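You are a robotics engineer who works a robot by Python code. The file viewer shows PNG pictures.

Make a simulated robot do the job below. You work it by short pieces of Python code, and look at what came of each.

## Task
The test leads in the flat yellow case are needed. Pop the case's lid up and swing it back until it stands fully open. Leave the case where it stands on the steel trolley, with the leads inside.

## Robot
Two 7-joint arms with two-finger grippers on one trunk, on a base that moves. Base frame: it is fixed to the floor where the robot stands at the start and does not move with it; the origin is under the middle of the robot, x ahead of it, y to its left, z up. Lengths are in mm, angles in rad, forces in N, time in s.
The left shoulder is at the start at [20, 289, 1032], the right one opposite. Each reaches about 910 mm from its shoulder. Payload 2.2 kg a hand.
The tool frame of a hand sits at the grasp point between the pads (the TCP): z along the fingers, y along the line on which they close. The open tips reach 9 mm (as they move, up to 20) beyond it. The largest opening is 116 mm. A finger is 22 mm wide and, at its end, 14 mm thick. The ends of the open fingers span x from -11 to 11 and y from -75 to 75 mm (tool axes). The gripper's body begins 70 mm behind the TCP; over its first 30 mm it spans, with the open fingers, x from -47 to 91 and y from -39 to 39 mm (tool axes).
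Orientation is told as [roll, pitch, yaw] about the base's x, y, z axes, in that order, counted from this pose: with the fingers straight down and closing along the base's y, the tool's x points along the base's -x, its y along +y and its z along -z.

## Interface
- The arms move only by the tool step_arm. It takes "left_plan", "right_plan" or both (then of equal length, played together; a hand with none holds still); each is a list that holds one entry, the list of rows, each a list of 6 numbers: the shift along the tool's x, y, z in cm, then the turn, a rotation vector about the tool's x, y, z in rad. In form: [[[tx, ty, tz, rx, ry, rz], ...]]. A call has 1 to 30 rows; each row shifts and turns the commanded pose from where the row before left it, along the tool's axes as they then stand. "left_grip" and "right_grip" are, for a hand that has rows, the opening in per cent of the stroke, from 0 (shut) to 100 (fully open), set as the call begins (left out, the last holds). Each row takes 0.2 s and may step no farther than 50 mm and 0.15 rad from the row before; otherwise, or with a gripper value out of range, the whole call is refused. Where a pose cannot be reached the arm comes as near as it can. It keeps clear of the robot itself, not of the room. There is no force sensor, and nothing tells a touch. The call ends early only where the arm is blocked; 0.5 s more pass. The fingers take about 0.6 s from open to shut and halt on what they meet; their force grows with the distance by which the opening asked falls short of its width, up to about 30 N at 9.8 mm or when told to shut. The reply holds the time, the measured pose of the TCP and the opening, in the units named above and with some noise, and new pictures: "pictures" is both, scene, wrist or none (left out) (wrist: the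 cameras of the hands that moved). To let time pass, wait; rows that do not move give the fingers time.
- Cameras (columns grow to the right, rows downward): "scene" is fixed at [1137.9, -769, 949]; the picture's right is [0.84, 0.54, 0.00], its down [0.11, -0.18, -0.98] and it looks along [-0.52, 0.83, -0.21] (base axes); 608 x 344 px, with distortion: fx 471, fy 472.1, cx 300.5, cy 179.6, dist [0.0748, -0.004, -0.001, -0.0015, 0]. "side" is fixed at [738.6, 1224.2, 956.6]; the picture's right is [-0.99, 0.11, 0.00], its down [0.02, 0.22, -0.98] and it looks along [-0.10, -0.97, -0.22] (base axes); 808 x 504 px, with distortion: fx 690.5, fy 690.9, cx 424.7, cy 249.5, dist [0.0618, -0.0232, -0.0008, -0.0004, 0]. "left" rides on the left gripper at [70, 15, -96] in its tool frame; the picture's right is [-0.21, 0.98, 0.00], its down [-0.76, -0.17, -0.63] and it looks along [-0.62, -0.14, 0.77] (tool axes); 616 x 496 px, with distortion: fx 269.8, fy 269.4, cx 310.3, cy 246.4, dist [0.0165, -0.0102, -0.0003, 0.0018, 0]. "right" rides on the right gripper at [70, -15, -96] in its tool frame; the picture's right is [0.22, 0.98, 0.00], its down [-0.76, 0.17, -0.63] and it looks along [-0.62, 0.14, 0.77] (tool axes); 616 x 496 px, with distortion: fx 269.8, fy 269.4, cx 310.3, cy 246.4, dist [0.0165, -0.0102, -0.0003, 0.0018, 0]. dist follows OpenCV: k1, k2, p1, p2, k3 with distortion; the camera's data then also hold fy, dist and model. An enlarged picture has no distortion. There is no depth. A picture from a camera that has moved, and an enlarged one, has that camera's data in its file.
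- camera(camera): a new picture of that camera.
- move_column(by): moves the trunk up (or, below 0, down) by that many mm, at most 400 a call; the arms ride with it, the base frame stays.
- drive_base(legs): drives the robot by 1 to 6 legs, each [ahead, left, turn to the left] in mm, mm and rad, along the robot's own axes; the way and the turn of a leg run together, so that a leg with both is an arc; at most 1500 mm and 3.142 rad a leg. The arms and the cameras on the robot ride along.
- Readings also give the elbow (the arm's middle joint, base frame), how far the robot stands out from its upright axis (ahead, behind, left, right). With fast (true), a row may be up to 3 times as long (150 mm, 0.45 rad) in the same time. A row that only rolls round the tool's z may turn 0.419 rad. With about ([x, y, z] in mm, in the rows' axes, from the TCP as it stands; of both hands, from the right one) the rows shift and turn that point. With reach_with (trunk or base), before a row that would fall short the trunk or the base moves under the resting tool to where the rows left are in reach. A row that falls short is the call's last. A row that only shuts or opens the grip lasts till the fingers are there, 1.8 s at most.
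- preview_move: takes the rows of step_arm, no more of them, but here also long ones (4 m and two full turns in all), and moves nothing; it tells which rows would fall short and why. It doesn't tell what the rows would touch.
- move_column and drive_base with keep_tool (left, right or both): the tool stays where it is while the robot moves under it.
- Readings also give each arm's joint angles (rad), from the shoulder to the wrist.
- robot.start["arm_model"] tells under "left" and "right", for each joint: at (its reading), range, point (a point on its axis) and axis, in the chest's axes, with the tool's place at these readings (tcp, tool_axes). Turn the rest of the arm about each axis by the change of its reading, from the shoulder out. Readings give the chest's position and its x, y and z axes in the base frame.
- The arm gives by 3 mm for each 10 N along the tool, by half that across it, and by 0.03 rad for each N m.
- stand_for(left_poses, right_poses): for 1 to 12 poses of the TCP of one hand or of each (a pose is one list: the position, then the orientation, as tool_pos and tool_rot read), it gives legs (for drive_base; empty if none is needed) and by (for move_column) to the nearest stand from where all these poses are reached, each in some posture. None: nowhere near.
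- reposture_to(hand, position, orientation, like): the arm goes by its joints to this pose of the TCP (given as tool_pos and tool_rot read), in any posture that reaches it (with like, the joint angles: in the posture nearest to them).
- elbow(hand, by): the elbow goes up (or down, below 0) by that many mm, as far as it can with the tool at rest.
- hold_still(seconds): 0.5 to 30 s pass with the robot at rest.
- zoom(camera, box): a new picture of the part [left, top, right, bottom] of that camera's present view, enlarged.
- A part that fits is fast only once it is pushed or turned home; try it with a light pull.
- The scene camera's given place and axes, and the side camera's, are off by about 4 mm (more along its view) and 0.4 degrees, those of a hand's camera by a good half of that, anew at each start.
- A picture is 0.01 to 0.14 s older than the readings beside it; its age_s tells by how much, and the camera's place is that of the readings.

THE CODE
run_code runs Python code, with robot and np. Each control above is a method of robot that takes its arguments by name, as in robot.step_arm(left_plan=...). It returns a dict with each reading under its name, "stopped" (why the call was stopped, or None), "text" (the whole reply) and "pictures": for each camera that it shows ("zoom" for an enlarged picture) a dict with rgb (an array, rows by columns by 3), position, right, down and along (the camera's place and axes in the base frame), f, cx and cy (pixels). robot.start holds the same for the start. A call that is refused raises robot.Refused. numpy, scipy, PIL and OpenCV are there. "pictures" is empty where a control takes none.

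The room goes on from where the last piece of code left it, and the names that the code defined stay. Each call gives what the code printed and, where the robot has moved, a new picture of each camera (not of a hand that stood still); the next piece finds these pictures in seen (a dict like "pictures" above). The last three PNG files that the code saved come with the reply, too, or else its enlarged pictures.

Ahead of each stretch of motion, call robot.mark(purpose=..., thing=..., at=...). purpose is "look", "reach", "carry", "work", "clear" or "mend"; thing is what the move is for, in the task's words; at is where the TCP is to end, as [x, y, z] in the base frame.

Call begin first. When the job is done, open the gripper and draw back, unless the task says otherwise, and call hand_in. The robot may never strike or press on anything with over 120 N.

Request:
begin()

```text
The code runs in /workdir/runs/start0.
clock: 0.0
left_tool_pos: [535.9, 378.5, 886.2]
left_tool_rot: [-0.002, 0.002, 0.0]
left_gripper_width: 114.6
left_joint angles: [2.491, 0.133, -0.106, 1.644, -0.054, -0.833, -0.129]
left_elbow: [264.0, 338.3, 1298.1]
right_tool_pos: [538.8, -84.2, 893.6]
right_tool_rot: [-0.003, 0.001, 0.001]
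right_gripper_width: 114.4
right_joint angles: [2.407, -0.14, 0.41, 1.489, -0.216, -0.934, 0.527]
right_elbow: [283.5, -225.4, 1278.2]
trunk travel left (down, up): [-175.0, 315.0]
robot x, y, heading: [1.8, -0.1, -0.003]
stands out: [597.0, 275.0, 454.0, 352.0]
chest position: [4.5, 1.5, 1030.4]
chest axes: [[1.0, 0.0, -0.0046], [0.0, 1.0, -0.0017], [0.0046, 0.0017, 1.0]]
at 0 s; pictures: scene, right, left, side
```

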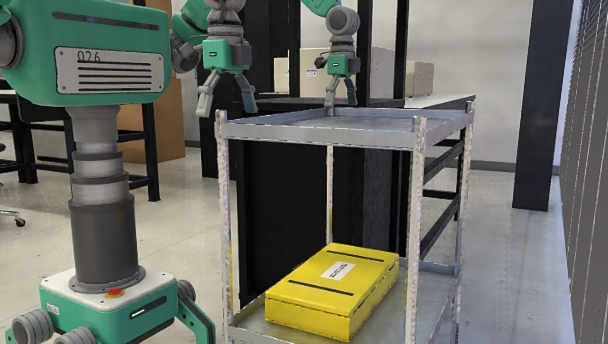

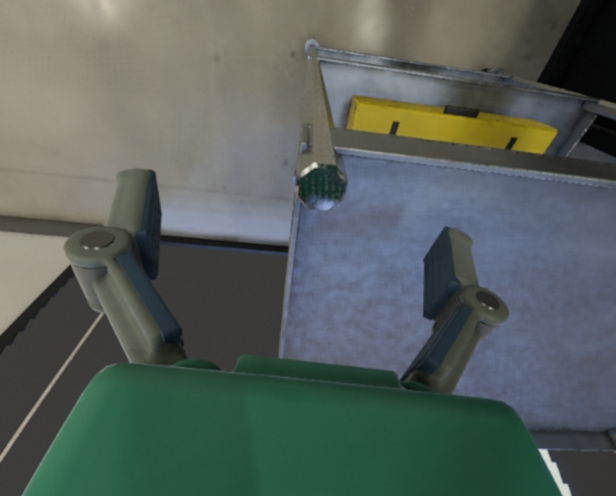

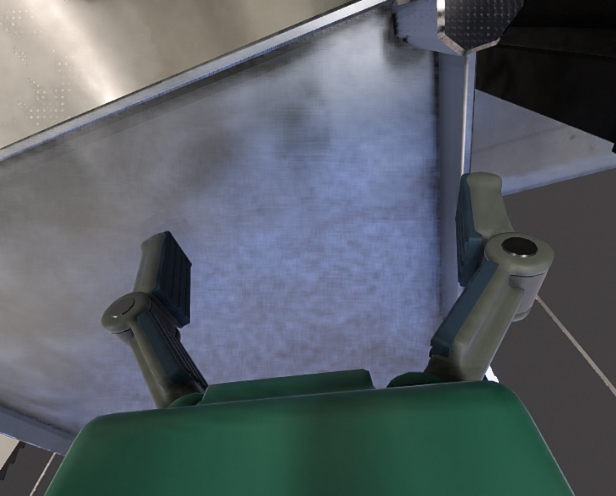

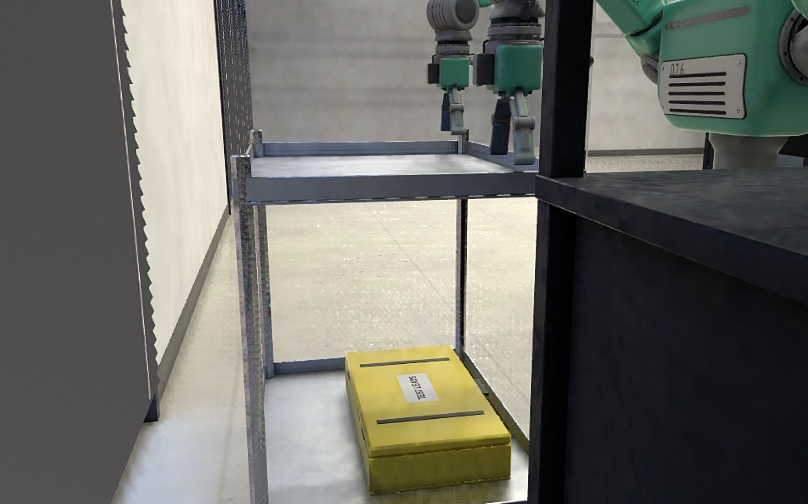

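```python
print(robot.start.keys())
print(robot.start['arm_model'])
from PIL import Image
Z={}
def zz(cam,box,name):
    r=robot.zoom(camera=cam,box=box)
    p=r['pictures']['zoom']
    Z[name]=p
    Image.fromarray(p['rgb']).save(name+'.png')
    print(name,p['rgb'].shape,{k:v for k,v in p.items() if k!='rgb'})
    return p
zz('scene',[240,225,420,344],'z1')
zz('side',[320,330,540,504],'z2')
zz('right',[330,60,590,190],'z3')
```

```text
dict_keys(['stopped', 'text', 'clock', 'left_tool_pos', 'left_tool_rot', 'left_gripper_width', 'left_joint angles', 'left_elbow', 'right_tool_pos', 'right_tool_rot', 'right_gripper_width', 'right_joint angles', 'right_elbow', 'trunk travel left (down, up)', 'robot x, y, heading', 'stands out', 'chest position', 'chest axes', 'pictures', 'arm_model'])
{'left': {'at': [2.49111, 0.13317, -0.10716, 1.6448, -0.05463, -0.8327, -0.12933], 'range': [[-1.15192, 2.96706], [-0.40143, 2.56563], [-2.56563, 2.56563], [0.03491, 2.51327], [-2.86234, 2.86234], [-2.00713, 2.00713], [-3.00197, 3.00197]], 'point': [[15.2, 213.9, 1.5], [15.2, 286.9, 1.6], [80.4, 301.2, 88.0], [256.9, 338.1, 270.7], [356.8, 352.9, 222.3], [525.7, 375.0, 70.0], [526.2, 375.1, 15.0]], 'axis': [[0.0, -1.0, -0.0017], [-0.7985, -0.001, 0.6019], [-0.5966, -0.1315, -0.7917], [-0.1649, 0.9855, -0.0395], [-0.7392, -0.097, 0.6665], [0.129, -0.9916, -0.0012], [-0.0084, -0.0023, 1.0]], 'slides': [False, False, False, False, False, False, False], 'tcp': [527.5, 375.5, -137.6], 'tool_axes': [[-1.0, 0.0, -0.0084], [0.0, 1.0, 0.0023], [0.0084, 0.0023, -1.0]]}, 'right': {'at': [2.40768, -0.1398, 0.40963, 1.48824, -0.21677, -0.93323, 0.52657], 'range': [[-1.15192, 2.96706], [-0.40143, 2.56563], [-2.56563, 2.56563], [0.03491, 2.51327], [-2.86234, 2.86234], [-2.00713, 2.00713], [-3.00197, 3.00197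]], 'point': [[15.2, -217.3, 0.7], [15.2, -290.3, 0.6], [87.3, -275.2, 81.3], [275.7, -227.7, 249.1], [369.7, -180.8, 210.5], [529.5, -88.2, 75.9], [529.9, -88.1, 20.9]], 'axis': [[0.0, -1.0, -0.0017], [0.7456, 0.0011, -0.6664], [0.6599, 0.138, 0.7386], [-0.382, 0.9081, 0.1716], [0.6992, 0.4054, -0.5888], [0.503, -0.8643, 0.0022], [0.008, 0.0021, -1.0]], 'slides': [False, False, False, False, False, False, False], 'tcp': [531.2, -87.7, -131.7], 'tool_axes': [[-1.0, -0.0006, -0.008], [-0.0006, 1.0, 0.0021], [0.008, 0.0021, -1.0]]}}
z1 (346, 608, 3) {'position': array([1137.9, -769. ,  949. ]), 'right': array([0.8438, 0.5367, 0.    ]), 'down': array([ 0.1119, -0.1759, -0.978 ]), 'along': array([-0.5249,  0.8252, -0.2085]), 'f': 1384.9, 'cx': 217.7, 'cy': -132.8, 'age_s': 0.11}
z2 (507, 808, 3) {'position': array([ 738.6, 1224.2,  956.6]), 'right': array([-0.9942,  0.1072,  0.    ]), 'down': array([ 0.0238,  0.2205, -0.9751]), 'along': array([-0.1045, -0.9695, -0.2218]), 'f': 2030.3, 'cx': 388.4, 'cy': -236.2, 'age_s': 0.105}
z3 (500, 616, 3) {'position': array([ 468.5, -101.4,  988.1]), 'right': array([-0.2156,  0.9765, -0.001 ]), 'down': array([0.758 , 0.168 , 0.6303]), 'along': array([ 0.6156,  0.1351, -0.7764]), 'f': 643.9, 'cx': -46.2, 'cy': 538.2, 'age_s': 0.12}
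at 0 s; pictures: z1.png, z2.png, z3.png
```

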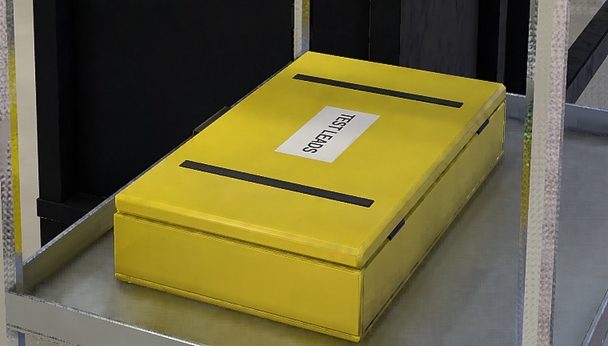

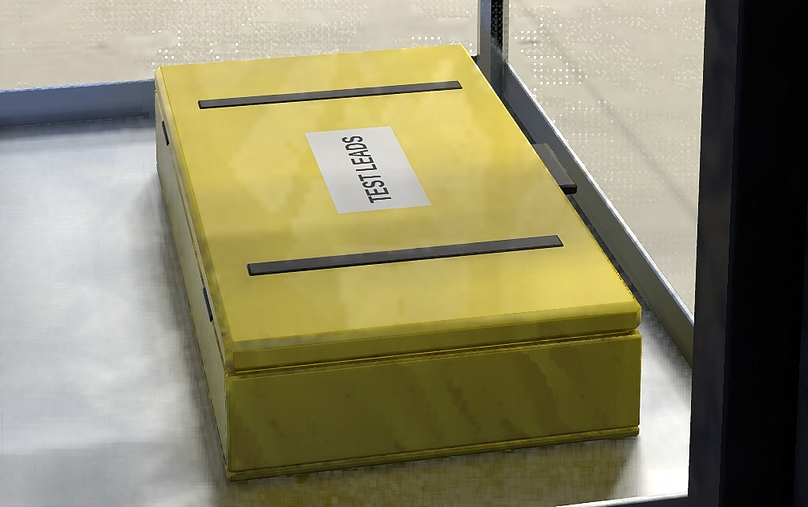

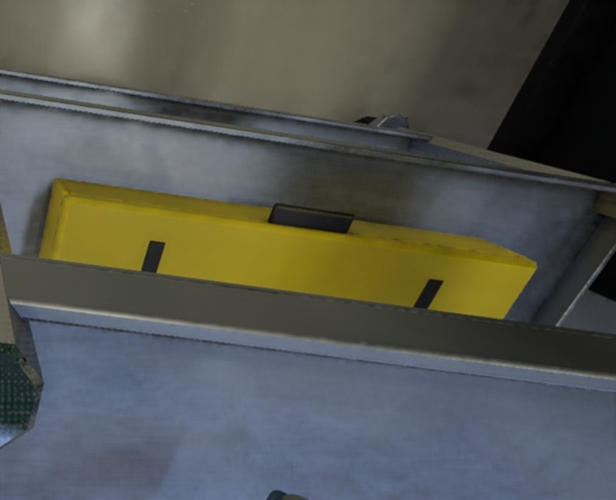

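```python
zz('side',[440,360,520,430],'z4')
zz('scene',[270,245,340,295],'z5')
zz('right',[420,85,500,135],'z6')
```

```text
z4 (507, 808, 3) {'position': array([ 738.6, 1224.2,  956.6]), 'right': array([-0.9942,  0.1072,  0.    ]), 'down': array([ 0.0238,  0.2205, -0.9751]), 'along': array([-0.1045, -0.9695, -0.2218]), 'f': 5028.8, 'cx': 1.8, 'cy': -802.5, 'age_s': 0.105}
z5 (346, 608, 3) {'position': array([1137.9, -769. ,  949. ]), 'right': array([0.8438, 0.5367, 0.    ]), 'down': array([ 0.1119, -0.1759, -0.978 ]), 'along': array([-0.5249,  0.8252, -0.2085]), 'f': 3281.4, 'cx': 272.5, 'cy': -453.8, 'age_s': 0.11}
z6 (500, 616, 3) {'position': array([ 468.5, -101.4,  988.1]), 'right': array([-0.2156,  0.9765, -0.001 ]), 'down': array([0.758 , 0.168 , 0.6303]), 'along': array([ 0.6156,  0.1351, -0.7764]), 'f': 2104.3, 'cx': -847.5, 'cy': 1306.5, 'age_s': 0.12}
at 0 s; pictures: z4.png, z5.png, z6.png
```

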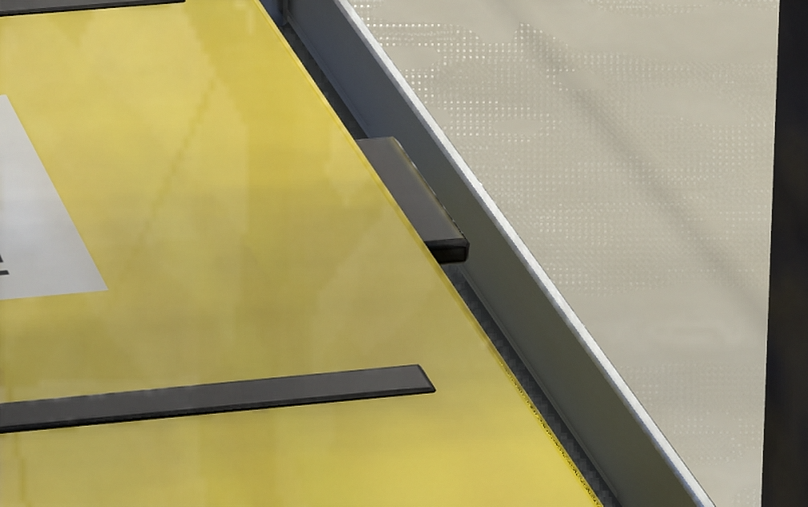

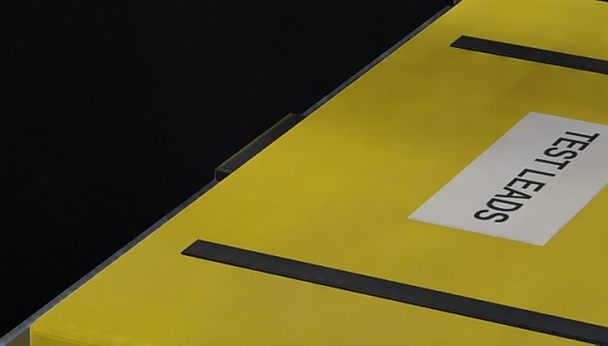

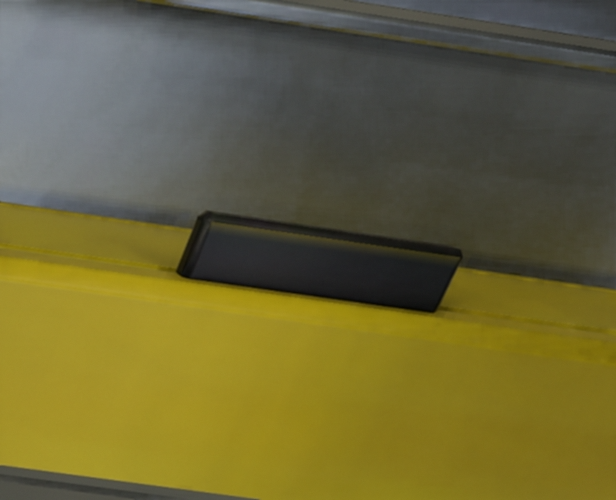

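```python
import cv2
np.set_printoptions(precision=1,suppress=True,linewidth=160)
S=robot.start['pictures']
for k,p in S.items(): print(k,{a:b for a,b in p.items() if a!='rgb'})
def ray(p,u,v):
    if 'dist' in p and p['dist'] is not None:
        K=np.array([[p['f'],0,p['cx']],[0,p.get('fy',p['f']),p['cy']],[0,0,1]])
        x,y=cv2.undistortPoints(np.array([[[u,v]]],float),K,np.array(p['dist'],float))[0,0]
    else:
        x=(u-p['cx'])/p['f']; y=(v-p['cy'])/p.get('fy',p['f'])
    d=np.array(p['along'])+x*np.array(p['right'])+y*np.array(p['down'])
    return np.array(p['position'],float),d/np.linalg.norm(d)
def tri(*obs):
    A=np.zeros((3,3));b=np.zeros(3);rs=[]
    for p,u,v in obs:
        o,d=ray(p,u,v);M=np.eye(3)-np.outer(d,d);A+=M;b+=M@o;rs.append((o,M))
    X=np.linalg.solve(A,b)
    return X,np.array([np.linalg.norm(M@(X-o)) for o,M in rs])
def onz(p,u,v,z):
    o,d=ray(p,u,v);return o+d*(z-o[2])/d[2]
def proj(p,X):
    X=np.array(X,float)-np.array(p['position']);z=X@np.array(p['along']);x=X@np.array(p['right'])/z;y=X@np.array(p['down'])/z
    if 'dist' in p and p['dist'] is not None:
        k1,k2,p1,p2,k3=p['dist'];r2=x*x+y*y;s=1+k1*r2+k2*r2*r2+k3*r2**3
        x,y=x*s+2*p1*x*y+p2*(r2+2*x*x),y*s+p1*(r2+2*y*y)+2*p2*x*y
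    return np.array([p['cx']+p['f']*x,p['cy']+p.get('fy',p['f'])*y])
z1,z2,z3,z4,z5,z6=[Z['z%d'%i] for i in range(1,7)]
print('lid front-right(-y)',tri((z1,116,197),(z2,461,44),(z3,68,195)))
print('lid back-right',tri((z1,362,250),(z2,161,66)))
print('lid front-left',tri((z1,309,52),(z2,637,303),(z3,534,266)))
print('lid back-left',tri((z1,503,84),(z2,233,342)))
print('stripe R front',tri((z1,179,166),(z2,458,82),(z3,150,241)))
print('stripe R back',tri((z1,370,206),(z2,199,101)))
print('stripe L front',tri((z1,298,74),(z2,563,243),(z3,443,281)))
print('stripe L back',tri((z1,463,103),(z2,249,273)))
print('label',tri((z1,274,151),(z2,391,126)),tri((z1,331,163),(z2,305,133)),tri((z1,326,106),(z2,431,205)),tri((z1,379,116),(z2,338,213)))
print('tab R',tri((z4,394,138),(z5,216,168),(z6,209,220)))
print('tab L',tri((z4,467,240),(z5,291,113),(z6,460,256)))
for n,(p,u,v) in {'botBR':(z1,359,341),'botFR':(z1,116,279),'botBL':(z2,229,480),'botFL':(z2,638,435)}.items():
    print(n,[onz(p,u,v,z) for z in (280,300,320)])
```

```text
scene {'position': array([1137.9, -769. ,  949. ]), 'right': array([0.8, 0.5, 0. ]), 'down': array([ 0.1, -0.2, -1. ]), 'along': array([-0.5,  0.8, -0.2]), 'f': 471.0, 'cx': 300.5, 'cy': 179.6, 'fy': 472.1, 'dist': array([ 0.1, -0. , -0. , -0. ,  0. ]), 'model': 'radial', 'age_s': 0.11}
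right {'position': array([ 468.5, -101.4,  988.1]), 'right': array([-0.2,  1. , -0. ]), 'down': array([0.8, 0.2, 0.6]), 'along': array([ 0.6,  0.1, -0.8]), 'f': 269.8, 'cx': 310.3, 'cy': 246.4, 'fy': 269.4, 'dist': array([ 0., -0., -0.,  0.,  0.]), 'model': 'radial', 'age_s': 0.12}
left {'position': array([465.6, 392.9, 981.8]), 'right': array([ 0.2,  1. , -0. ]), 'down': array([ 0.8, -0.2,  0.6]), 'along': array([ 0.6, -0.1, -0.8]), 'f': 269.8, 'cx': 310.3, 'cy': 246.4, 'fy': 269.4, 'dist': array([ 0., -0., -0.,  0.,  0.]), 'model': 'radial', 'age_s': 0.096}
side {'position': array([ 738.6, 1224.2,  956.6]), 'right': array([-1. ,  0.1,  0. ]), 'down': array([ 0. ,  0.2, -1. ]), 'along': array([-0.1, -1. , -0.2]), 'f': 690.5, 'cx': 424.7, 'cy': 249.5, 'fy': 690.9, 'dist': array([ 0.1, -0. , -0. , -0. ,  0. ]), 'model': 'radial', 'age_s': 0.105}
lid front-right(-y) (array([554.3,  -0.7, 489.6]), array([4.5, 5.1, 8.3]))
lid back-right (array([751.4,  24.2, 492.7]), array([0.4, 0.4]))
lid front-left (array([523. , 354. , 490.2]), array([5.6, 2.4, 7.2]))
lid back-left (array([718.1, 375.2, 493.3]), array([0.5, 0.5]))
stripe R front (array([567.3,  66.5, 491.4]), array([3.8, 3.7, 6. ]))
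stripe R back (array([728.1,  85.4, 493.8]), array([1.3, 1.3]))
stripe L front (array([546.4, 292.4, 492.4]), array([4.4, 3. , 6.5]))
stripe L back (array([707.4, 309.4, 494.3]), array([1.3, 1.3]))
label (array([618.6, 133.5, 493.3]), array([1.3, 1.3])) (array([668.3, 137.8, 493.2]), array([1.6, 1.6])) (array([608.9, 240.4, 493.4]), array([1.4, 1.4])) (array([658.1, 244.6, 493.4]), array([1.7, 1.7]))
tab R (array([527.2, 147.7, 484.2]), array([3.6, 3.9, 6.1]))
tab L (array([521.9, 205.6, 484.3]), array([3.2, 4.4, 6.3]))
botBR [array([644.5, 240.8, 280. ]), array([659.3, 210.6, 300. ]), array([674. , 180.5, 320. ])]
botFR [array([396.2, 213.8, 280. ]), array([418.3, 184.4, 300. ]), array([440.5, 155. , 320. ])]
botBL [array([717. , 147.7, 280. ]), array([717.7, 179.6, 300. ]), array([718.3, 211.4, 320. ])]
botFL [array([466.5, 125.8, 280. ]), array([474.5, 158.2, 300. ]), array([482.6, 190.7, 320. ])]
at 0 s; pictures: none, as the robot has not moved
```

```python
zz('scene',[200,90,490,200],'z7')
zz('scene',[200,230,490,344],'z8')
zz('side',[220,110,560,230],'z9')
```

```text
z7 (346, 608, 3) {'position': array([1137.9, -769. ,  949. ]), 'right': array([0.8, 0.5, 0. ]), 'down': array([ 0.1, -0.2, -1. ]), 'along': array([-0.5,  0.8, -0.2]), 'f': 995.5, 'cx': 211.3, 'cy': 245.3, 'age_s': 0.11}
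z8 (346, 608, 3) {'position': array([1137.9, -769. ,  949. ]), 'right': array([0.8, 0.5, 0. ]), 'down': array([ 0.1, -0.2, -1. ]), 'along': array([-0.5,  0.8, -0.2]), 'f': 996.1, 'cx': 211.3, 'cy': -31.5, 'age_s': 0.11}
z9 (507, 808, 3) {'position': array([ 738.6, 1224.2,  956.6]), 'right': array([-1. ,  0.1,  0. ]), 'down': array([ 0. ,  0.2, -1. ]), 'along': array([-0.1, -1. , -0.2]), 'f': 1648.0, 'cx': 485.7, 'cy': 442.1, 'age_s': 0.105}
at 0 s; pictures: z7.png, z8.png, z9.png
```

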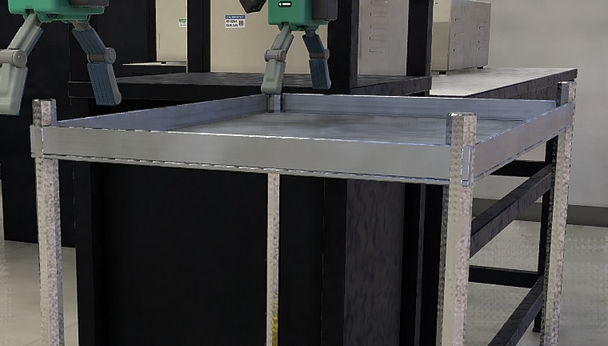

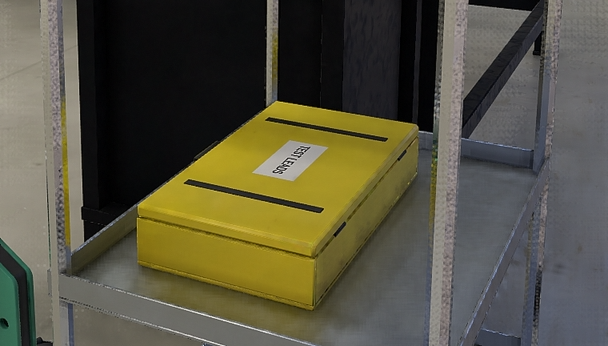

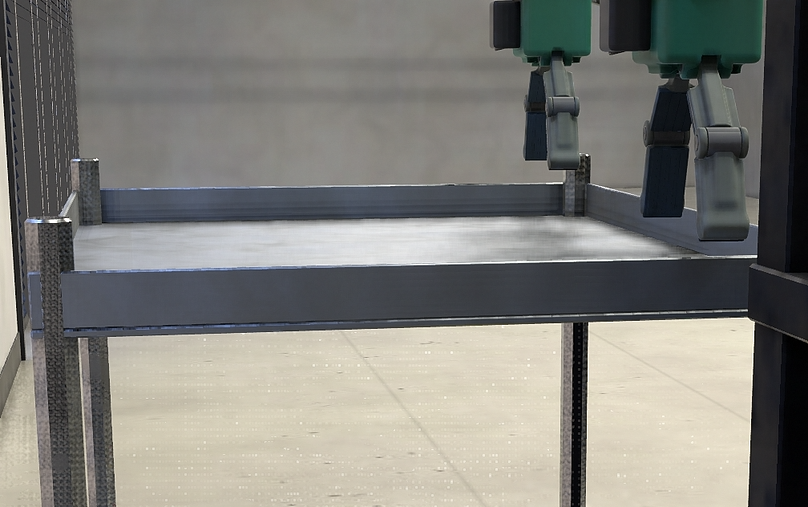

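```python
zz('scene',[335,280,405,344],'z10')
zz('side',[340,345,400,504],'z11')
zz('side',[440,410,530,504],'z12')
```

```text
z10 (346, 608, 3) {'position': array([1137.9, -769. ,  949. ]), 'right': array([0.8, 0.5, 0. ]), 'down': array([ 0.1, -0.2, -1. ]), 'along': array([-0.5,  0.8, -0.2]), 'f': 2581.3, 'cx': -75.0, 'cy': -546.1, 'age_s': 0.11}
z11 (507, 808, 3) {'position': array([ 738.6, 1224.2,  956.6]), 'right': array([-1. ,  0.1,  0. ]), 'down': array([ 0. ,  0.2, -1. ]), 'along': array([-0.1, -1. , -0.2]), 'f': 2224.7, 'cx': 579.5, 'cy': -307.1, 'age_s': 0.105}
z12 (507, 808, 3) {'position': array([ 738.6, 1224.2,  956.6]), 'right': array([-1. ,  0.1,  0. ]), 'down': array([ 0. ,  0.2, -1. ]), 'along': array([-0.1, -1. , -0.2]), 'f': 3769.3, 'cx': 76.1, 'cy': -872.5, 'age_s': 0.105}
at 0 s; pictures: z10.png, z11.png, z12.png
```

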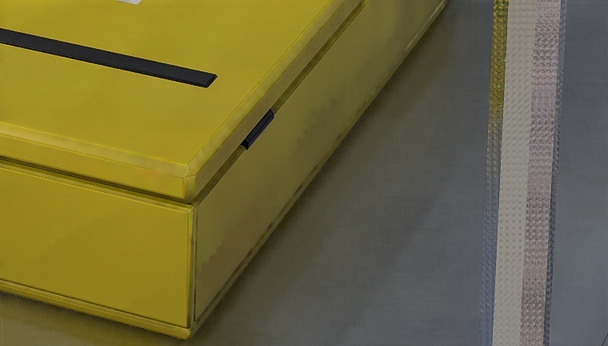

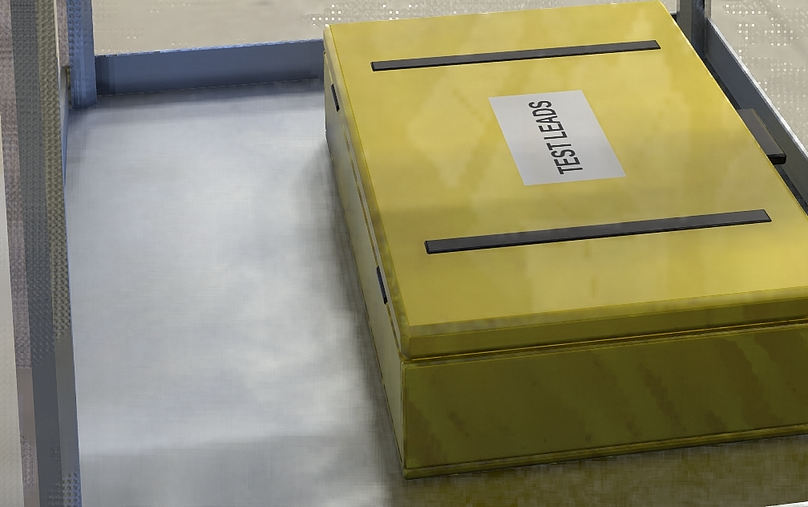

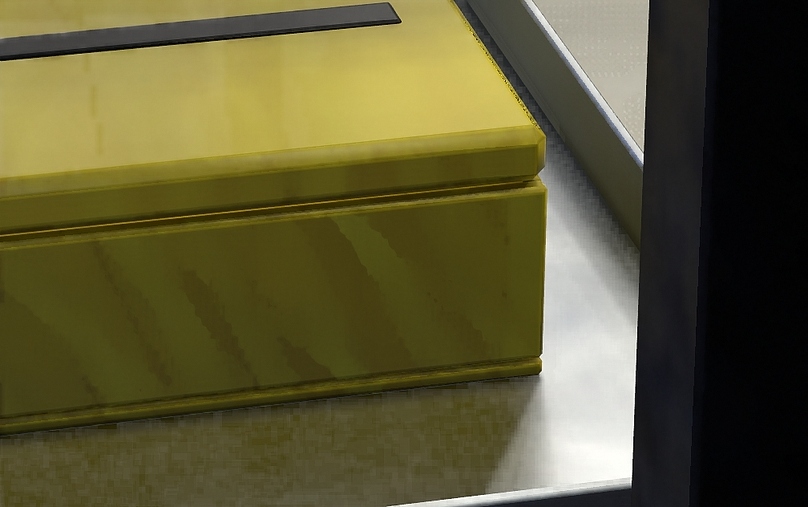

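```python
z7,z8,z9,z10,z11,z12=[Z['z%d'%i] for i in range(7,13)]
print('post FR top',tri((z7,44,100),(z9,577,155)))
print('post BR top',tri((z7,461,114),(z9,85,160)))
print('post BL top',tri((z7,567,83),(z9,48,220)))
print('post FL top', onz(z7,272,85,862))
print('hinge R',tri((z10,259,130),(z11,335,98)))
print('hinge L',tri((z1,483,126),(z11,382,285)))
print('tab R',tri((z4,394,138),(z5,216,168)))
print('tab L',tri((z4,467,240),(z5,291,113)))
print('lid front-right(-y)',tri((z1,116,197),(z2,461,44)))
print('lid front-left',tri((z1,309,52),(z2,637,303)))
def vert(p,u,v,xy):
    o,d=ray(p,u,v);t=(np.array(xy)-o[:2])@d[:2]/(d[:2]@d[:2]);return o+t*d
print('BR corner',[vert(z10,192,v,(754,22)) for v in (165,178,198,207,338)])
print('FL corner',[vert(z12,543,v,(520,358)) for v in (125,135,172,185,373)])
print('tab L corner',[vert(z4,467,v,(522,206)) for v in (240,246,262)])
print('post FR',[vert(z7,36,v,(515,-70)) for v in (100,126,157)],[vert(z8,60,v,(515,-70)) for v in (275,300,305)])
print('post BR',[vert(z7,450,v,(925,-40)) for v in (114,147,184)])
```

```text
post FR top (array([524.5, -85.7, 889.3]), array([0.6, 0.6]))
post BR top (array([903.1, -61.8, 890.1]), array([2.1, 2.1]))
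post BL top (array([852.9, 467.8, 890.5]), array([0.9, 0.9]))
post FL top [299.8 742.3 862. ]
hinge R (array([747.8,  91.8, 477. ]), array([1.9, 1.9]))
hinge L (array([727.5, 307.7, 478. ]), array([1.4, 1.4]))
tab R (array([530.3, 150.2, 485.7]), array([1.3, 1.3]))
tab L (array([525.1, 208.5, 486.1]), array([0.9, 0.9]))
lid front-right(-y) (array([558.9,   1.1, 491.4]), array([1.2, 1.2]))
lid front-left (array([526.4, 357.8, 492.7]), array([0., 0.]))
BR corner [array([751.8,  20.9, 495.4]), array([751.9,  21. , 490.2]), array([752.1,  21. , 482.2]), array([752.1,  21.1, 478.6]), array([753.1,  21.6, 425.3])]
FL corner [array([524.8, 356.8, 493. ]), array([524.7, 356.8, 490.3]), array([524.4, 356.9, 479.9]), array([524.3, 356.9, 476.2]), array([522.9, 357.3, 422.7])]
tab L corner [array([525.1, 205.4, 484. ]), array([525. , 205.4, 482.5]), array([525. , 205.4, 478.7])]
post FR [array([507. , -77.3, 888.9]), array([506.4, -77.9, 865.1]), array([505.6, -78.6, 836.4])] [array([512.7, -72.1, 434.1]), array([512. , -72.7, 406.3]), array([511.9, -72.8, 400.7])]
post BR [array([890.3, -52. , 890.7]), array([891.4, -51.5, 866.3]), array([892.7, -51. , 838.6])]
at 0 s; pictures: none, as the robot has not moved
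```

```python
sc,sd,L0,R0=S['scene'],S['side'],S['left'],S['right']
print('bench corner',tri((z7,357,85),(sd,536,175)))
print('bench post top-level', tri((z7,345,80),(sd,552,177)))
print('FL post',onz(L0,478,12,890))
print('FR post',onz(R0,320,183,890))
# front rim top edge: plane from side camera x plane from scene camera
def plane(p,a,b):
    o,d1=ray(p,*a);_,d2=ray(p,*b);n=np.cross(d1,d2);return o,n/np.linalg.norm(n)
def hit(p,u,v,pl):
    o,d=ray(p,u,v);return o+d*((pl[0]-o)@pl[1])/(d@pl[1])
pl=plane(z4,(346,0),(712,500))
print('front rim top',hit(z1,22,266,pl),hit(z1,110,198,pl),hit(z5,5,338,pl),hit(z5,445,8,pl))
# top shelf front edge
for z in (866,):
    print('top rim',onz(L0,0,153,z),onz(L0,385,2,z),onz(R0,340,152,z),onz(R0,610,183,z))
zz('scene',[0,230,260,344],'z13')
zz('scene',[160,20,440,200],'z14')
```

```text
bench corner (array([550.4, 537.5, 875.9]), array([1.6, 1.6]))
bench post top-level (array([532.8, 537.5, 878. ]), array([6.1, 6.1]))
FL post [472.2 435.  890. ]
FR post [514.1 -87.5 890. ]
front rim top [517.6 -60.8 452.2] [507.   60.7 454.3] [508.8  51.4 455.6] [467.5 426.1 449.8]
top rim [478.2 251.9 866. ] [465.1 416.8 866. ] [508.6 -78.9 866. ] [495.2  53.  866. ]
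z13 (346, 608, 3) {'position': array([1137.9, -769. ,  949. ]), 'right': array([0.8, 0.5, 0. ]), 'down': array([ 0.1, -0.2, -1. ]), 'along': array([-0.5,  0.8, -0.2]), 'f': 1139.4, 'cx': 704.8, 'cy': -83.1, 'age_s': 0.11}
z14 (346, 608, 3) {'position': array([1137.9, -769. ,  949. ]), 'right': array([0.8, 0.5, 0. ]), 'down': array([ 0.1, -0.2, -1. ]), 'along': array([-0.5,  0.8, -0.2]), 'f': 913.8, 'cx': 304.5, 'cy': 306.0, 'age_s': 0.11}
at 0 s; pictures: z13.png, z14.png
```

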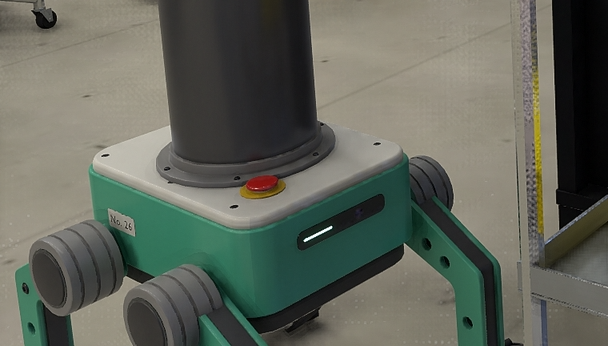

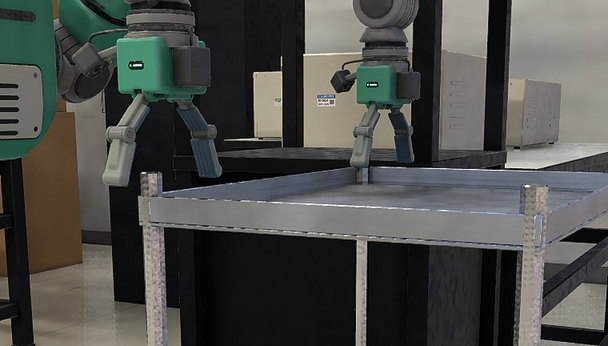

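```python
from scipy.spatial.transform import Rotation as Rot, Slerp
z13,z14=Z['z13'],Z['z14']
print('bench edge',onz(z14,412,158,876),onz(z14,300,154,876),onz(z14,225,152,876))
R_down=np.diag([-1.,1,-1])
def Rof(rpy): return Rot.from_euler('xyz',rpy).as_matrix()@R_down
def rpy_of(R): return Rot.from_matrix(R@R_down.T).as_euler('xyz')
def rows_from(p0,R0_,poses):
    rows=[];p=np.array(p0,float);R=R0_
    for q,Q in poses:
        t=R.T@(np.array(q)-p)/10; rv=Rot.from_matrix(R.T@Q).as_rotvec()
        rows.append([float(a) for a in np.r_[t,rv]]);p=np.array(q,float);R=Q
    return rows
yaw=np.radians(5.3)
ex=np.array([np.cos(yaw),np.sin(yaw),0]);ey=np.array([-np.sin(yaw),np.cos(yaw),0]);ez=np.array([0,0,1.])
def Rhand(pitch_deg,dyaw=0):
    a=np.radians(pitch_deg);f=Rot.from_euler('z',dyaw,degrees=True).apply(ex);l=np.cross(ez,f)
    z=f*np.cos(a)-ez*np.sin(a);x=-l;y=np.cross(z,x);return np.c_[x,y,z]
st=robot.start
p0=np.array(st['left_tool_pos']);Rl0=Rof(st['left_tool_rot'])
tab=np.array([527.7,179.4,483.])
poses=[([420,350,890],Rl0),([400,280,750],Rot.from_matrix(np.array([Rl0,Rhand(12)])).mean().as_matrix()),(tab-60*ex+20*ez,Rhand(12)),(tab+8*ez,Rhand(12)),([560,182,600],Rhand(5)),([680,195,660],Rhand(0)),([790,205,640],Rhand(0))]
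r=robot.preview_move(left_plan=[rows_from(p0,Rl0,poses)])
print(r)
```

```text
bench edge [491.3 566.8 876. ] [265.4 588.1 876. ] [106.5 581.6 876. ]
{'stopped': None, 'text': 'every row is in reach', 'every row is in reach': '', 'pictures': {}}
at 0 s; pictures: scene, side
```

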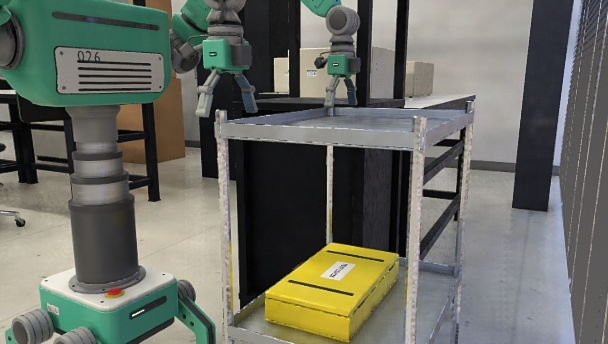

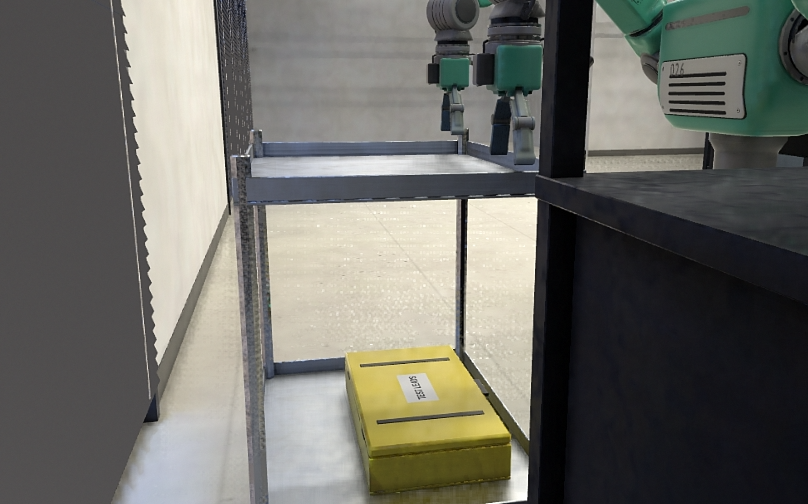

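```python
AM=st['arm_model']
def fk(side,q,chest=None,axes=None):
    m=AM[side];chest=np.array(st['chest position'] if chest is None else chest,float);C=np.array(st['chest axes'] if axes is None else axes).T
    R=C.copy();t=chest.copy();pts=[];axs=[]
    for i in range(7):
        p=np.array(m['point'][i]);a=np.array(m['axis'][i]);a=a/np.linalg.norm(a)
        pts.append(R@p+t);axs.append(R@a)
        Ri=Rot.from_rotvec(a*(q[i]-m['at'][i])).as_matrix()
        t=t+R@(p-Ri@p);R=R@Ri
    return R@np.array(m['tcp'])+t,R@np.array(m['tool_axes']).T,np.array(pts),np.array(axs)
def ik(side,q,P,Rt,chest,n=30):
    q=np.array(q,float);rg=np.array(AM[side]['range'])
    for _ in range(n):
        p,R,pts,axs=fk(side,q,chest)
        e=np.r_[(P-p)/300,Rot.from_matrix(Rt@R.T).as_rotvec()]
        if np.linalg.norm(e)<1e-4:break
        J=np.vstack([np.cross(axs,p-pts).T/300,axs.T])
        q=np.clip(q+J.T@np.linalg.solve(J@J.T+1e-3*np.eye(6),e),rg[:,0],rg[:,1])
    return q,np.linalg.norm(e)
def interp(p0,R0_,poses,step=40,ang=0.12):
    out=[];p=np.array(p0,float);R=R0_
    for q,Q in poses:
        q=np.array(q,float);rv=Rot.from_matrix(R.T@Q).as_rotvec()
        n=max(1,int(np.ceil(max(np.linalg.norm(q-p)/step,np.linalg.norm(rv)/ang))))
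        for i in range(1,n+1): out.append((p+(q-p)*i/n,R@Rot.from_rotvec(rv*i/n).as_matrix()))
        p=q;R=Q
    return out
E0=np.array([483.,190,0])
def shelf_dist(X):
    X=np.atleast_2d(X);u=(X-E0)@ex
    dx=np.maximum(-u,0);dz=np.maximum(np.maximum(834-X[:,2],X[:,2]-866),0)
    return np.hypot(dx,dz)
def arm_clear(pts):
    s=np.linspace(0,1,30)[:,None]
    return shelf_dist(pts[3]+(pts[4]-pts[3])*s).min(),shelf_dist(pts[4]+(pts[5]-pts[4])*s).min()
def sim(side,q,path,dz=0,every=3,dx=0):
    ch=np.array(st['chest position'])+[dx,0,dz]
    for i,(P,Q) in enumerate(path):
        q,e=ik(side,q,P,Q,ch)
        p,R,pts,_=fk(side,q,ch)
        if i%every==0 or i==len(path)-1: print(i,P.round(),'e%.3f'%e,'q',' '.join('%.2f'%a for a in q),'elb',pts[3].round(),'wr',pts[5].round(),'clr %.0f %.0f'%arm_clear(pts))
    return q
path=interp(p0,Rl0,poses)
for dz in (0,-150):
    print(dz);sim('left',st['left_joint angles'],path,dz)
print(robot.stand_for(left_poses=[list(P)+list(rpy_of(Q)) for P,Q in poses[2:]]))
```

```text
0
0 [497. 369. 887.] e0.000 q 2.56 0.12 -0.11 1.78 -0.06 -0.77 -0.12 elb [ 244.  337. 1316.] wr [ 498.  369. 1095.] clr 414 229
3 [418. 342. 874.] e0.000 q 2.72 0.13 -0.12 2.13 -0.01 -0.52 -0.07 elb [ 197.  339. 1347.] wr [ 405.  354. 1081.] clr 448 224
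6 [411. 319. 828.] e0.000 q 2.66 0.30 -0.07 2.31 0.10 -0.09 -0.02 elb [ 207.  399. 1325.] wr [ 355.  357. 1024.] clr 415 194
9 [404. 296. 781.] e0.000 q 2.48 0.58 0.05 2.44 0.09 0.42 0.02 elb [ 231.  487. 1253.] wr [303. 347. 955.] clr 344 187
12 [408. 268. 723.] e0.000 q 2.02 0.79 0.32 2.45 -0.11 0.94 0.14 elb [ 269.  540. 1119.] wr [265. 318. 865.] clr 235 200
15 [430. 233. 640.] e0.000 q 1.48 0.68 0.60 2.21 -0.34 1.32 0.39 elb [310. 504. 979.] wr [255. 267. 746.] clr 153 153
18 [453. 197. 558.] e0.000 q 1.11 0.48 0.78 1.83 -0.45 1.55 0.64 elb [309. 436. 864.] wr [256. 203. 625.] clr 151 168
21 [498. 177. 497.] e0.000 q 0.92 0.30 0.89 1.39 -0.46 1.54 0.84 elb [290. 372. 801.] wr [296. 158. 540.] clr 178 206
24 [549. 181. 564.] e0.000 q 1.05 0.34 0.91 1.47 -0.45 1.53 0.79 elb [315. 387. 840.] wr [344. 162. 590.] clr 144 153
27 [620. 188. 630.] e0.000 q 1.17 0.36 0.95 1.44 -0.44 1.45 0.76 elb [335. 393. 880.] wr [413. 169. 639.] clr 98 98
30 [717. 198. 653.] e0.000 q 1.20 0.27 0.98 1.11 -0.42 1.21 0.83 elb [347. 361. 887.] wr [510. 179. 653.] clr 59 59
32 [790. 205. 640.] e0.000 q 1.10 0.05 0.97 0.50 -0.47 0.87 1.00 elb [337. 281. 850.] wr [583. 186. 640.] clr 66 66
-150
0 [497. 369. 887.] e0.000 q 2.76 0.10 -0.12 1.61 -0.05 -1.14 -0.13 elb [ 182.  328. 1206.] wr [ 498.  369. 1095.] clr 369 229
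3 [418. 342. 874.] e0.031 q 2.97 0.07 -0.14 1.97 0.02 -0.95 -0.08 elb [ 113.  317. 1233.] wr [ 408.  354. 1074.] clr 417 216
6 [411. 319. 828.] e0.082 q 2.97 0.07 -0.17 2.21 0.34 -0.58 -0.15 elb [ 113.  319. 1233.] wr [ 361.  357. 1007.] clr 405 177
9 [404. 296. 781.] e0.052 q 2.97 0.33 -0.07 2.45 0.60 -0.06 -0.24 elb [ 110.  407. 1215.] wr [305. 347. 946.] clr 385 181
12 [408. 268. 723.] e0.189 q 2.66 0.83 0.24 2.51 0.43 0.69 -0.12 elb [ 164.  553. 1089.] wr [293. 330. 871.] clr 277 176
15 [430. 233. 640.] e0.028 q 1.93 0.78 0.58 2.51 -0.04 1.28 0.27 elb [282. 533. 951.] wr [259. 268. 744.] clr 164 164
18 [453. 197. 558.] e0.000 q 1.47 0.55 0.74 2.25 -0.25 1.67 0.54 elb [336. 462. 826.] wr [256. 203. 625.] clr 121 160
21 [498. 177. 497.] e0.000 q 1.26 0.41 0.84 1.90 -0.29 1.72 0.71 elb [340. 413. 757.] wr [296. 158. 540.] clr 145 201
24 [549. 181. 564.] e0.000 q 1.39 0.45 0.87 1.92 -0.27 1.67 0.66 elb [349. 425. 802.] wr [344. 162. 590.] clr 116 148
27 [620. 188. 630.] e0.000 q 1.52 0.47 0.92 1.83 -0.23 1.53 0.63 elb [354. 431. 844.] wr [413. 169. 639.] clr 92 95
30 [717. 198. 653.] e0.000 q 1.54 0.41 0.95 1.52 -0.22 1.28 0.67 elb [363. 409. 852.] wr [510. 179. 653.] clr 60 60
32 [790. 205. 640.] e0.000 q 1.47 0.29 0.96 1.15 -0.22 1.05 0.73 elb [372. 369. 829.] wr [583. 186. 640.] clr 59 64
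{'stopped': None, 'text': 'legs: [[75.0, -75.0, 0.0]]\nby: -100.0', 'legs': [[75.0, -75.0, 0.0]], 'by': -100.0, 'pictures': {}}
at 0 s; pictures: scene, side
```

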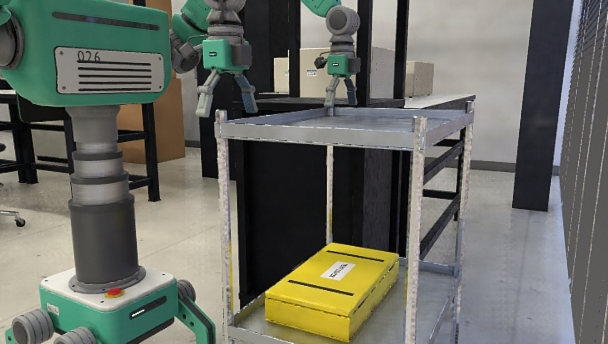

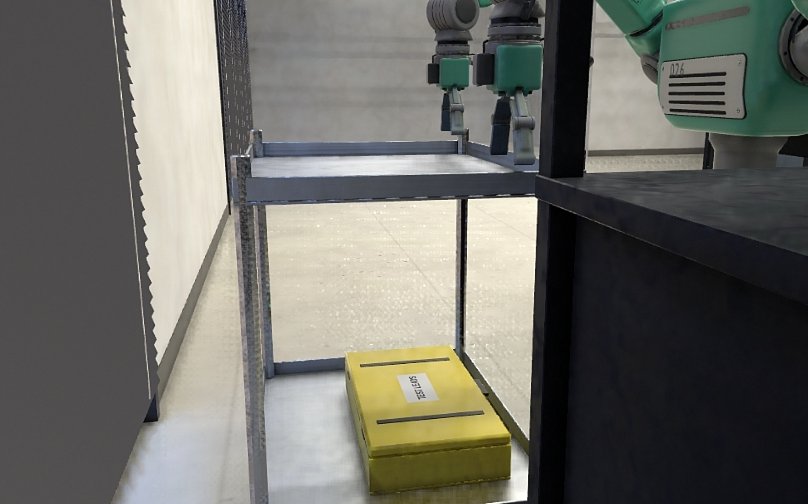

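```python
from scipy.interpolate import CubicSpline,PchipInterpolator
print('bench edge',onz(sd,600,173,876),onz(sd,700,171,876),onz(sd,800,170,876))
H=np.array([737.6,199.7,477.5])
OPEN=30.;TIP=18.
def lidpt(th,r,n=2.5):
    a=np.radians(th);return H+r*(-ex*np.cos(a)+ez*np.sin(a))+n*(ex*np.sin(a)+ez*np.cos(a))
def tcp_for(c,pitch):
    R=Rhand(pitch); up=-R[:,1]
    return c-TIP*R[:,2]+OPEN/2*up,R
Rg=Rhand(12)
print(Rg.round(2))
def reach_path(end,n=24):
    W=np.array([p0,[445,362,896],[388,328,862],[378,280,765],[400,222,670],end],float)
    s=np.array([0,0.03,0.12,0.36,0.72,1])
    d=np.r_[0,np.cumsum(np.linalg.norm(np.diff(W,axis=0),axis=1)+np.diff(s)*330)];d/=d[-1]
    cs=CubicSpline(d,W,bc_type='natural');ps=PchipInterpolator(d,s)
    rv=Rot.from_matrix(Rl0.T@Rg).as_rotvec()
    u=np.linspace(0,1,n+1)[1:];u=0.7*u+0.3*(3*u**2-2*u**3)
    return [(cs(t),Rl0@Rot.from_rotvec(rv*ps(t)).as_matrix()) for t in u]
rp=reach_path([440,172,615],26)
rw=np.array(rows_from(p0,Rl0,rp));print(np.linalg.norm(rw[:,:3],axis=1).max()*10,np.linalg.norm(rw[:,3:],axis=1).max())
q1=sim('left',st['left_joint angles'],rp,0,2)
for dz in (-50,-100,-150):
    print('dz',dz)
    sw=[tcp_for(lidpt(th,r),np.interp(th,[0,10,75,120],[12,12,-15,-18])) for th,r in [(0,200),(10,200),(20,198),(30,197),(40,196),(50,195),(60,195),(70,195),(80,192),(90,188),(100,184),(110,180),(120,176)]]
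    sim('left',q1,sw,dz,1)
```

```text
bench edge [486. 543. 876.] [379.5 540.3 876. ] [277.1 547.5 876. ]
[[ 0.1 -0.2  1. ]
 [-1.  -0.   0.1]
 [-0.  -1.  -0.2]]
23.82678649818309 0.1122086899912776
0 [514. 376. 891.] e0.000 q 2.53 0.14 -0.11 1.71 -0.06 -0.81 -0.13 elb [ 252.  341. 1308.] wr [ 514.  377. 1098.] clr 407 232
2 [468. 368. 897.] e0.000 q 2.64 0.13 -0.13 1.90 -0.05 -0.72 -0.12 elb [ 219.  341. 1333.] wr [ 465.  372. 1104.] clr 436 238
4 [425. 354. 891.] e0.000 q 2.74 0.14 -0.13 2.09 -0.03 -0.59 -0.09 elb [ 190.  342. 1350.] wr [ 414.  364. 1098.] clr 456 238
6 [392. 332. 868.] e0.000 q 2.77 0.17 -0.12 2.26 0.03 -0.38 -0.05 elb [ 179.  353. 1354.] wr [ 366.  353. 1073.] clr 458 230
8 [376. 312. 835.] e0.000 q 2.72 0.24 -0.08 2.39 0.08 -0.12 -0.02 elb [ 192.  379. 1341.] wr [ 331.  344. 1035.] clr 436 218
10 [374. 294. 798.] e0.000 q 2.60 0.38 -0.02 2.47 0.11 0.19 0.00 elb [ 221.  424. 1304.] wr [304. 338. 989.] clr 391 205
12 [379. 278. 762.] e0.000 q 2.40 0.55 0.09 2.50 0.07 0.52 0.04 elb [ 253.  476. 1241.] wr [282. 329. 938.] clr 327 201
14 [383. 262. 729.] e0.000 q 2.14 0.68 0.23 2.50 -0.04 0.84 0.11 elb [ 278.  512. 1160.] wr [260. 314. 887.] clr 259 210
16 [389. 244. 700.] e0.000 q 1.84 0.72 0.39 2.46 -0.18 1.14 0.22 elb [ 299.  519. 1079.] wr [240. 292. 837.] clr 203 198
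18 [397. 227. 676.] e0.000 q 1.59 0.67 0.53 2.38 -0.29 1.38 0.35 elb [ 314.  504. 1010.] wr [227. 265. 788.] clr 168 168
20 [408. 210. 655.] e0.000 q 1.40 0.60 0.64 2.26 -0.35 1.57 0.46 elb [322. 478. 954.] wr [223. 233. 745.] clr 152 156
22 [421. 193. 637.] e0.000 q 1.26 0.52 0.73 2.13 -0.38 1.71 0.56 elb [323. 451. 910.] wr [226. 200. 706.] clr 142 157
24 [434. 179. 622.] e0.000 q 1.15 0.44 0.81 1.99 -0.40 1.80 0.64 elb [320. 424. 874.] wr [233. 168. 673.] clr 141 164
25 [440. 172. 615.] e0.000 q 1.11 0.41 0.85 1.92 -0.41 1.83 0.68 elb [318. 412. 860.] wr [238. 153. 658.] clr 144 169
dz -50
0 [524. 180. 498.] e0.000 q 1.06 0.34 0.87 1.53 -0.38 1.55 0.80 elb [316. 387. 792.] wr [322. 161. 542.] clr 154 188
1 [527. 180. 533.] e0.000 q 1.13 0.38 0.88 1.64 -0.36 1.57 0.75 elb [324. 401. 814.] wr [325. 161. 576.] clr 140 165
2 [537. 181. 565.] e0.000 q 1.17 0.39 0.88 1.68 -0.39 1.62 0.73 elb [330. 405. 828.] wr [333. 162. 593.] clr 132 151
3 [552. 182. 594.] e0.000 q 1.21 0.40 0.88 1.69 -0.42 1.65 0.72 elb [335. 407. 840.] wr [346. 163. 608.] clr 124 136
4 [572. 184. 620.] e0.000 q 1.24 0.40 0.89 1.67 -0.45 1.65 0.72 elb [340. 408. 852.] wr [365. 165. 619.] clr 115 121
5 [596. 187. 642.] e0.000 q 1.27 0.39 0.89 1.62 -0.47 1.64 0.73 elb [344. 405. 861.] wr [390. 167. 625.] clr 104 107
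6 [623. 189. 660.] e0.000 q 1.29 0.37 0.90 1.54 -0.50 1.62 0.76 elb [348. 399. 866.] wr [418. 170. 628.] clr 93 94
7 [653. 192. 672.] e0.000 q 1.29 0.34 0.90 1.42 -0.53 1.58 0.80 elb [351. 388. 866.] wr [451. 173. 626.] clr 83 83
8 [686. 195. 677.] e0.000 q 1.28 0.30 0.91 1.28 -0.55 1.51 0.85 elb [354. 374. 862.] wr [486. 176. 622.] clr 75 75
9 [719. 198. 675.] e0.000 q 1.26 0.25 0.92 1.11 -0.55 1.42 0.90 elb [355. 356. 854.] wr [520. 179. 618.] clr 71 72
10 [750. 201. 667.] e0.000 q 1.22 0.18 0.92 0.89 -0.56 1.31 0.98 elb [353. 329. 838.] wr [552. 183. 608.] clr 77 78
11 [780. 204. 655.] e0.000 q 1.13 0.05 0.91 0.54 -0.58 1.16 1.10 elb [341. 283. 807.] wr [582. 185. 593.] clr 99 100
12 [806. 206. 637.] e1.528 q 2.97 2.57 -0.16 1.31 -0.78 -0.03 -1.01 elb [ -3. 483. 673.] wr [283. 505. 495.] clr 440 379
dz -100
0 [524. 180. 498.] e0.000 q 1.15 0.40 0.89 1.70 -0.35 1.60 0.73 elb [327. 407. 773.] wr [322. 161. 542.] clr 149 192
1 [527. 180. 533.] e0.000 q 1.22 0.43 0.90 1.80 -0.32 1.61 0.68 elb [333. 418. 795.] wr [325. 161. 576.] clr 135 169
2 [537. 181. 565.] e0.000 q 1.26 0.44 0.90 1.83 -0.35 1.65 0.67 elb [337. 422. 809.] wr [333. 162. 593.] clr 127 155
3 [552. 182. 594.] e0.000 q 1.30 0.45 0.91 1.83 -0.38 1.67 0.66 elb [341. 424. 822.] wr [346. 163. 608.] clr 120 140
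4 [572. 184. 620.] e0.000 q 1.34 0.45 0.91 1.81 -0.41 1.67 0.65 elb [344. 424. 834.] wr [365. 165. 619.] clr 113 125
5 [596. 187. 642.] e0.000 q 1.36 0.44 0.92 1.76 -0.44 1.65 0.66 elb [348. 422. 843.] wr [390. 167. 625.] clr 104 110
6 [623. 189. 660.] e0.000 q 1.38 0.43 0.92 1.68 -0.47 1.62 0.69 elb [352. 417. 849.] wr [418. 170. 628.] clr 94 98
7 [653. 192. 672.] e0.000 q 1.39 0.40 0.93 1.56 -0.50 1.59 0.73 elb [355. 407. 849.] wr [451. 173. 626.] clr 85 87
8 [686. 195. 677.] e0.000 q 1.38 0.36 0.93 1.42 -0.52 1.52 0.77 elb [359. 394. 846.] wr [486. 176. 622.] clr 78 80
9 [719. 198. 675.] e0.000 q 1.36 0.32 0.94 1.27 -0.52 1.43 0.82 elb [362. 378. 840.] wr [520. 179. 618.] clr 73 77
10 [750. 201. 667.] e0.000 q 1.33 0.26 0.94 1.08 -0.53 1.34 0.89 elb [363. 357. 826.] wr [552. 183. 608.] clr 77 82
11 [780. 204. 655.] e0.000 q 1.27 0.17 0.94 0.84 -0.55 1.24 0.97 elb [360. 326. 805.] wr [582. 185. 593.] clr 90 97
12 [806. 206. 637.] e0.000 q 1.15 0.02 0.92 0.43 -0.59 1.07 1.12 elb [345. 271. 766.] wr [609. 188. 573.] clr 124 127
dz -150
0 [524. 180. 498.] e0.000 q 1.24 0.45 0.91 1.85 -0.31 1.63 0.66 elb [334. 424. 753.] wr [322. 161. 542.] clr 150 199
1 [527. 180. 533.] e0.000 q 1.30 0.48 0.93 1.93 -0.28 1.65 0.62 elb [337. 434. 775.] wr [325. 161. 576.] clr 136 176
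2 [537. 181. 565.] e0.000 q 1.35 0.49 0.93 1.95 -0.30 1.68 0.60 elb [340. 437. 789.] wr [333. 162. 593.] clr 127 161
3 [552. 182. 594.] e0.000 q 1.39 0.49 0.94 1.96 -0.33 1.69 0.59 elb [343. 439. 803.] wr [346. 163. 608.] clr 120 146
4 [572. 184. 620.] e0.000 q 1.42 0.49 0.94 1.93 -0.36 1.68 0.59 elb [346. 439. 815.] wr [365. 165. 619.] clr 115 131
5 [596. 187. 642.] e0.000 q 1.45 0.49 0.95 1.87 -0.39 1.66 0.60 elb [348. 437. 824.] wr [390. 167. 625.] clr 108 117
6 [623. 189. 660.] e0.000 q 1.47 0.47 0.95 1.79 -0.43 1.62 0.62 elb [352. 432. 830.] wr [418. 170. 628.] clr 99 105
7 [653. 192. 672.] e0.000 q 1.47 0.45 0.95 1.68 -0.46 1.58 0.66 elb [355. 423. 831.] wr [451. 173. 626.] clr 91 95
8 [686. 195. 677.] e0.000 q 1.47 0.41 0.96 1.54 -0.48 1.52 0.70 elb [359. 411. 828.] wr [486. 176. 622.] clr 84 88
9 [719. 198. 675.] e0.000 q 1.45 0.37 0.97 1.40 -0.48 1.43 0.75 elb [363. 397. 823.] wr [520. 179. 618.] clr 80 86
10 [750. 201. 667.] e0.000 q 1.42 0.32 0.97 1.23 -0.50 1.35 0.81 elb [367. 378. 811.] wr [552. 182. 608.] clr 82 91
11 [780. 204. 655.] e0.000 q 1.37 0.25 0.97 1.03 -0.52 1.26 0.88 elb [368. 353. 793.] wr [582. 185. 593.] clr 93 104
12 [806. 206. 637.] e0.000 q 1.30 0.15 0.96 0.77 -0.55 1.16 0.98 elb [365. 318. 766.] wr [609. 188. 573.] clr 114 125
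at 0 s; pictures: none, as the robot has not moved
```

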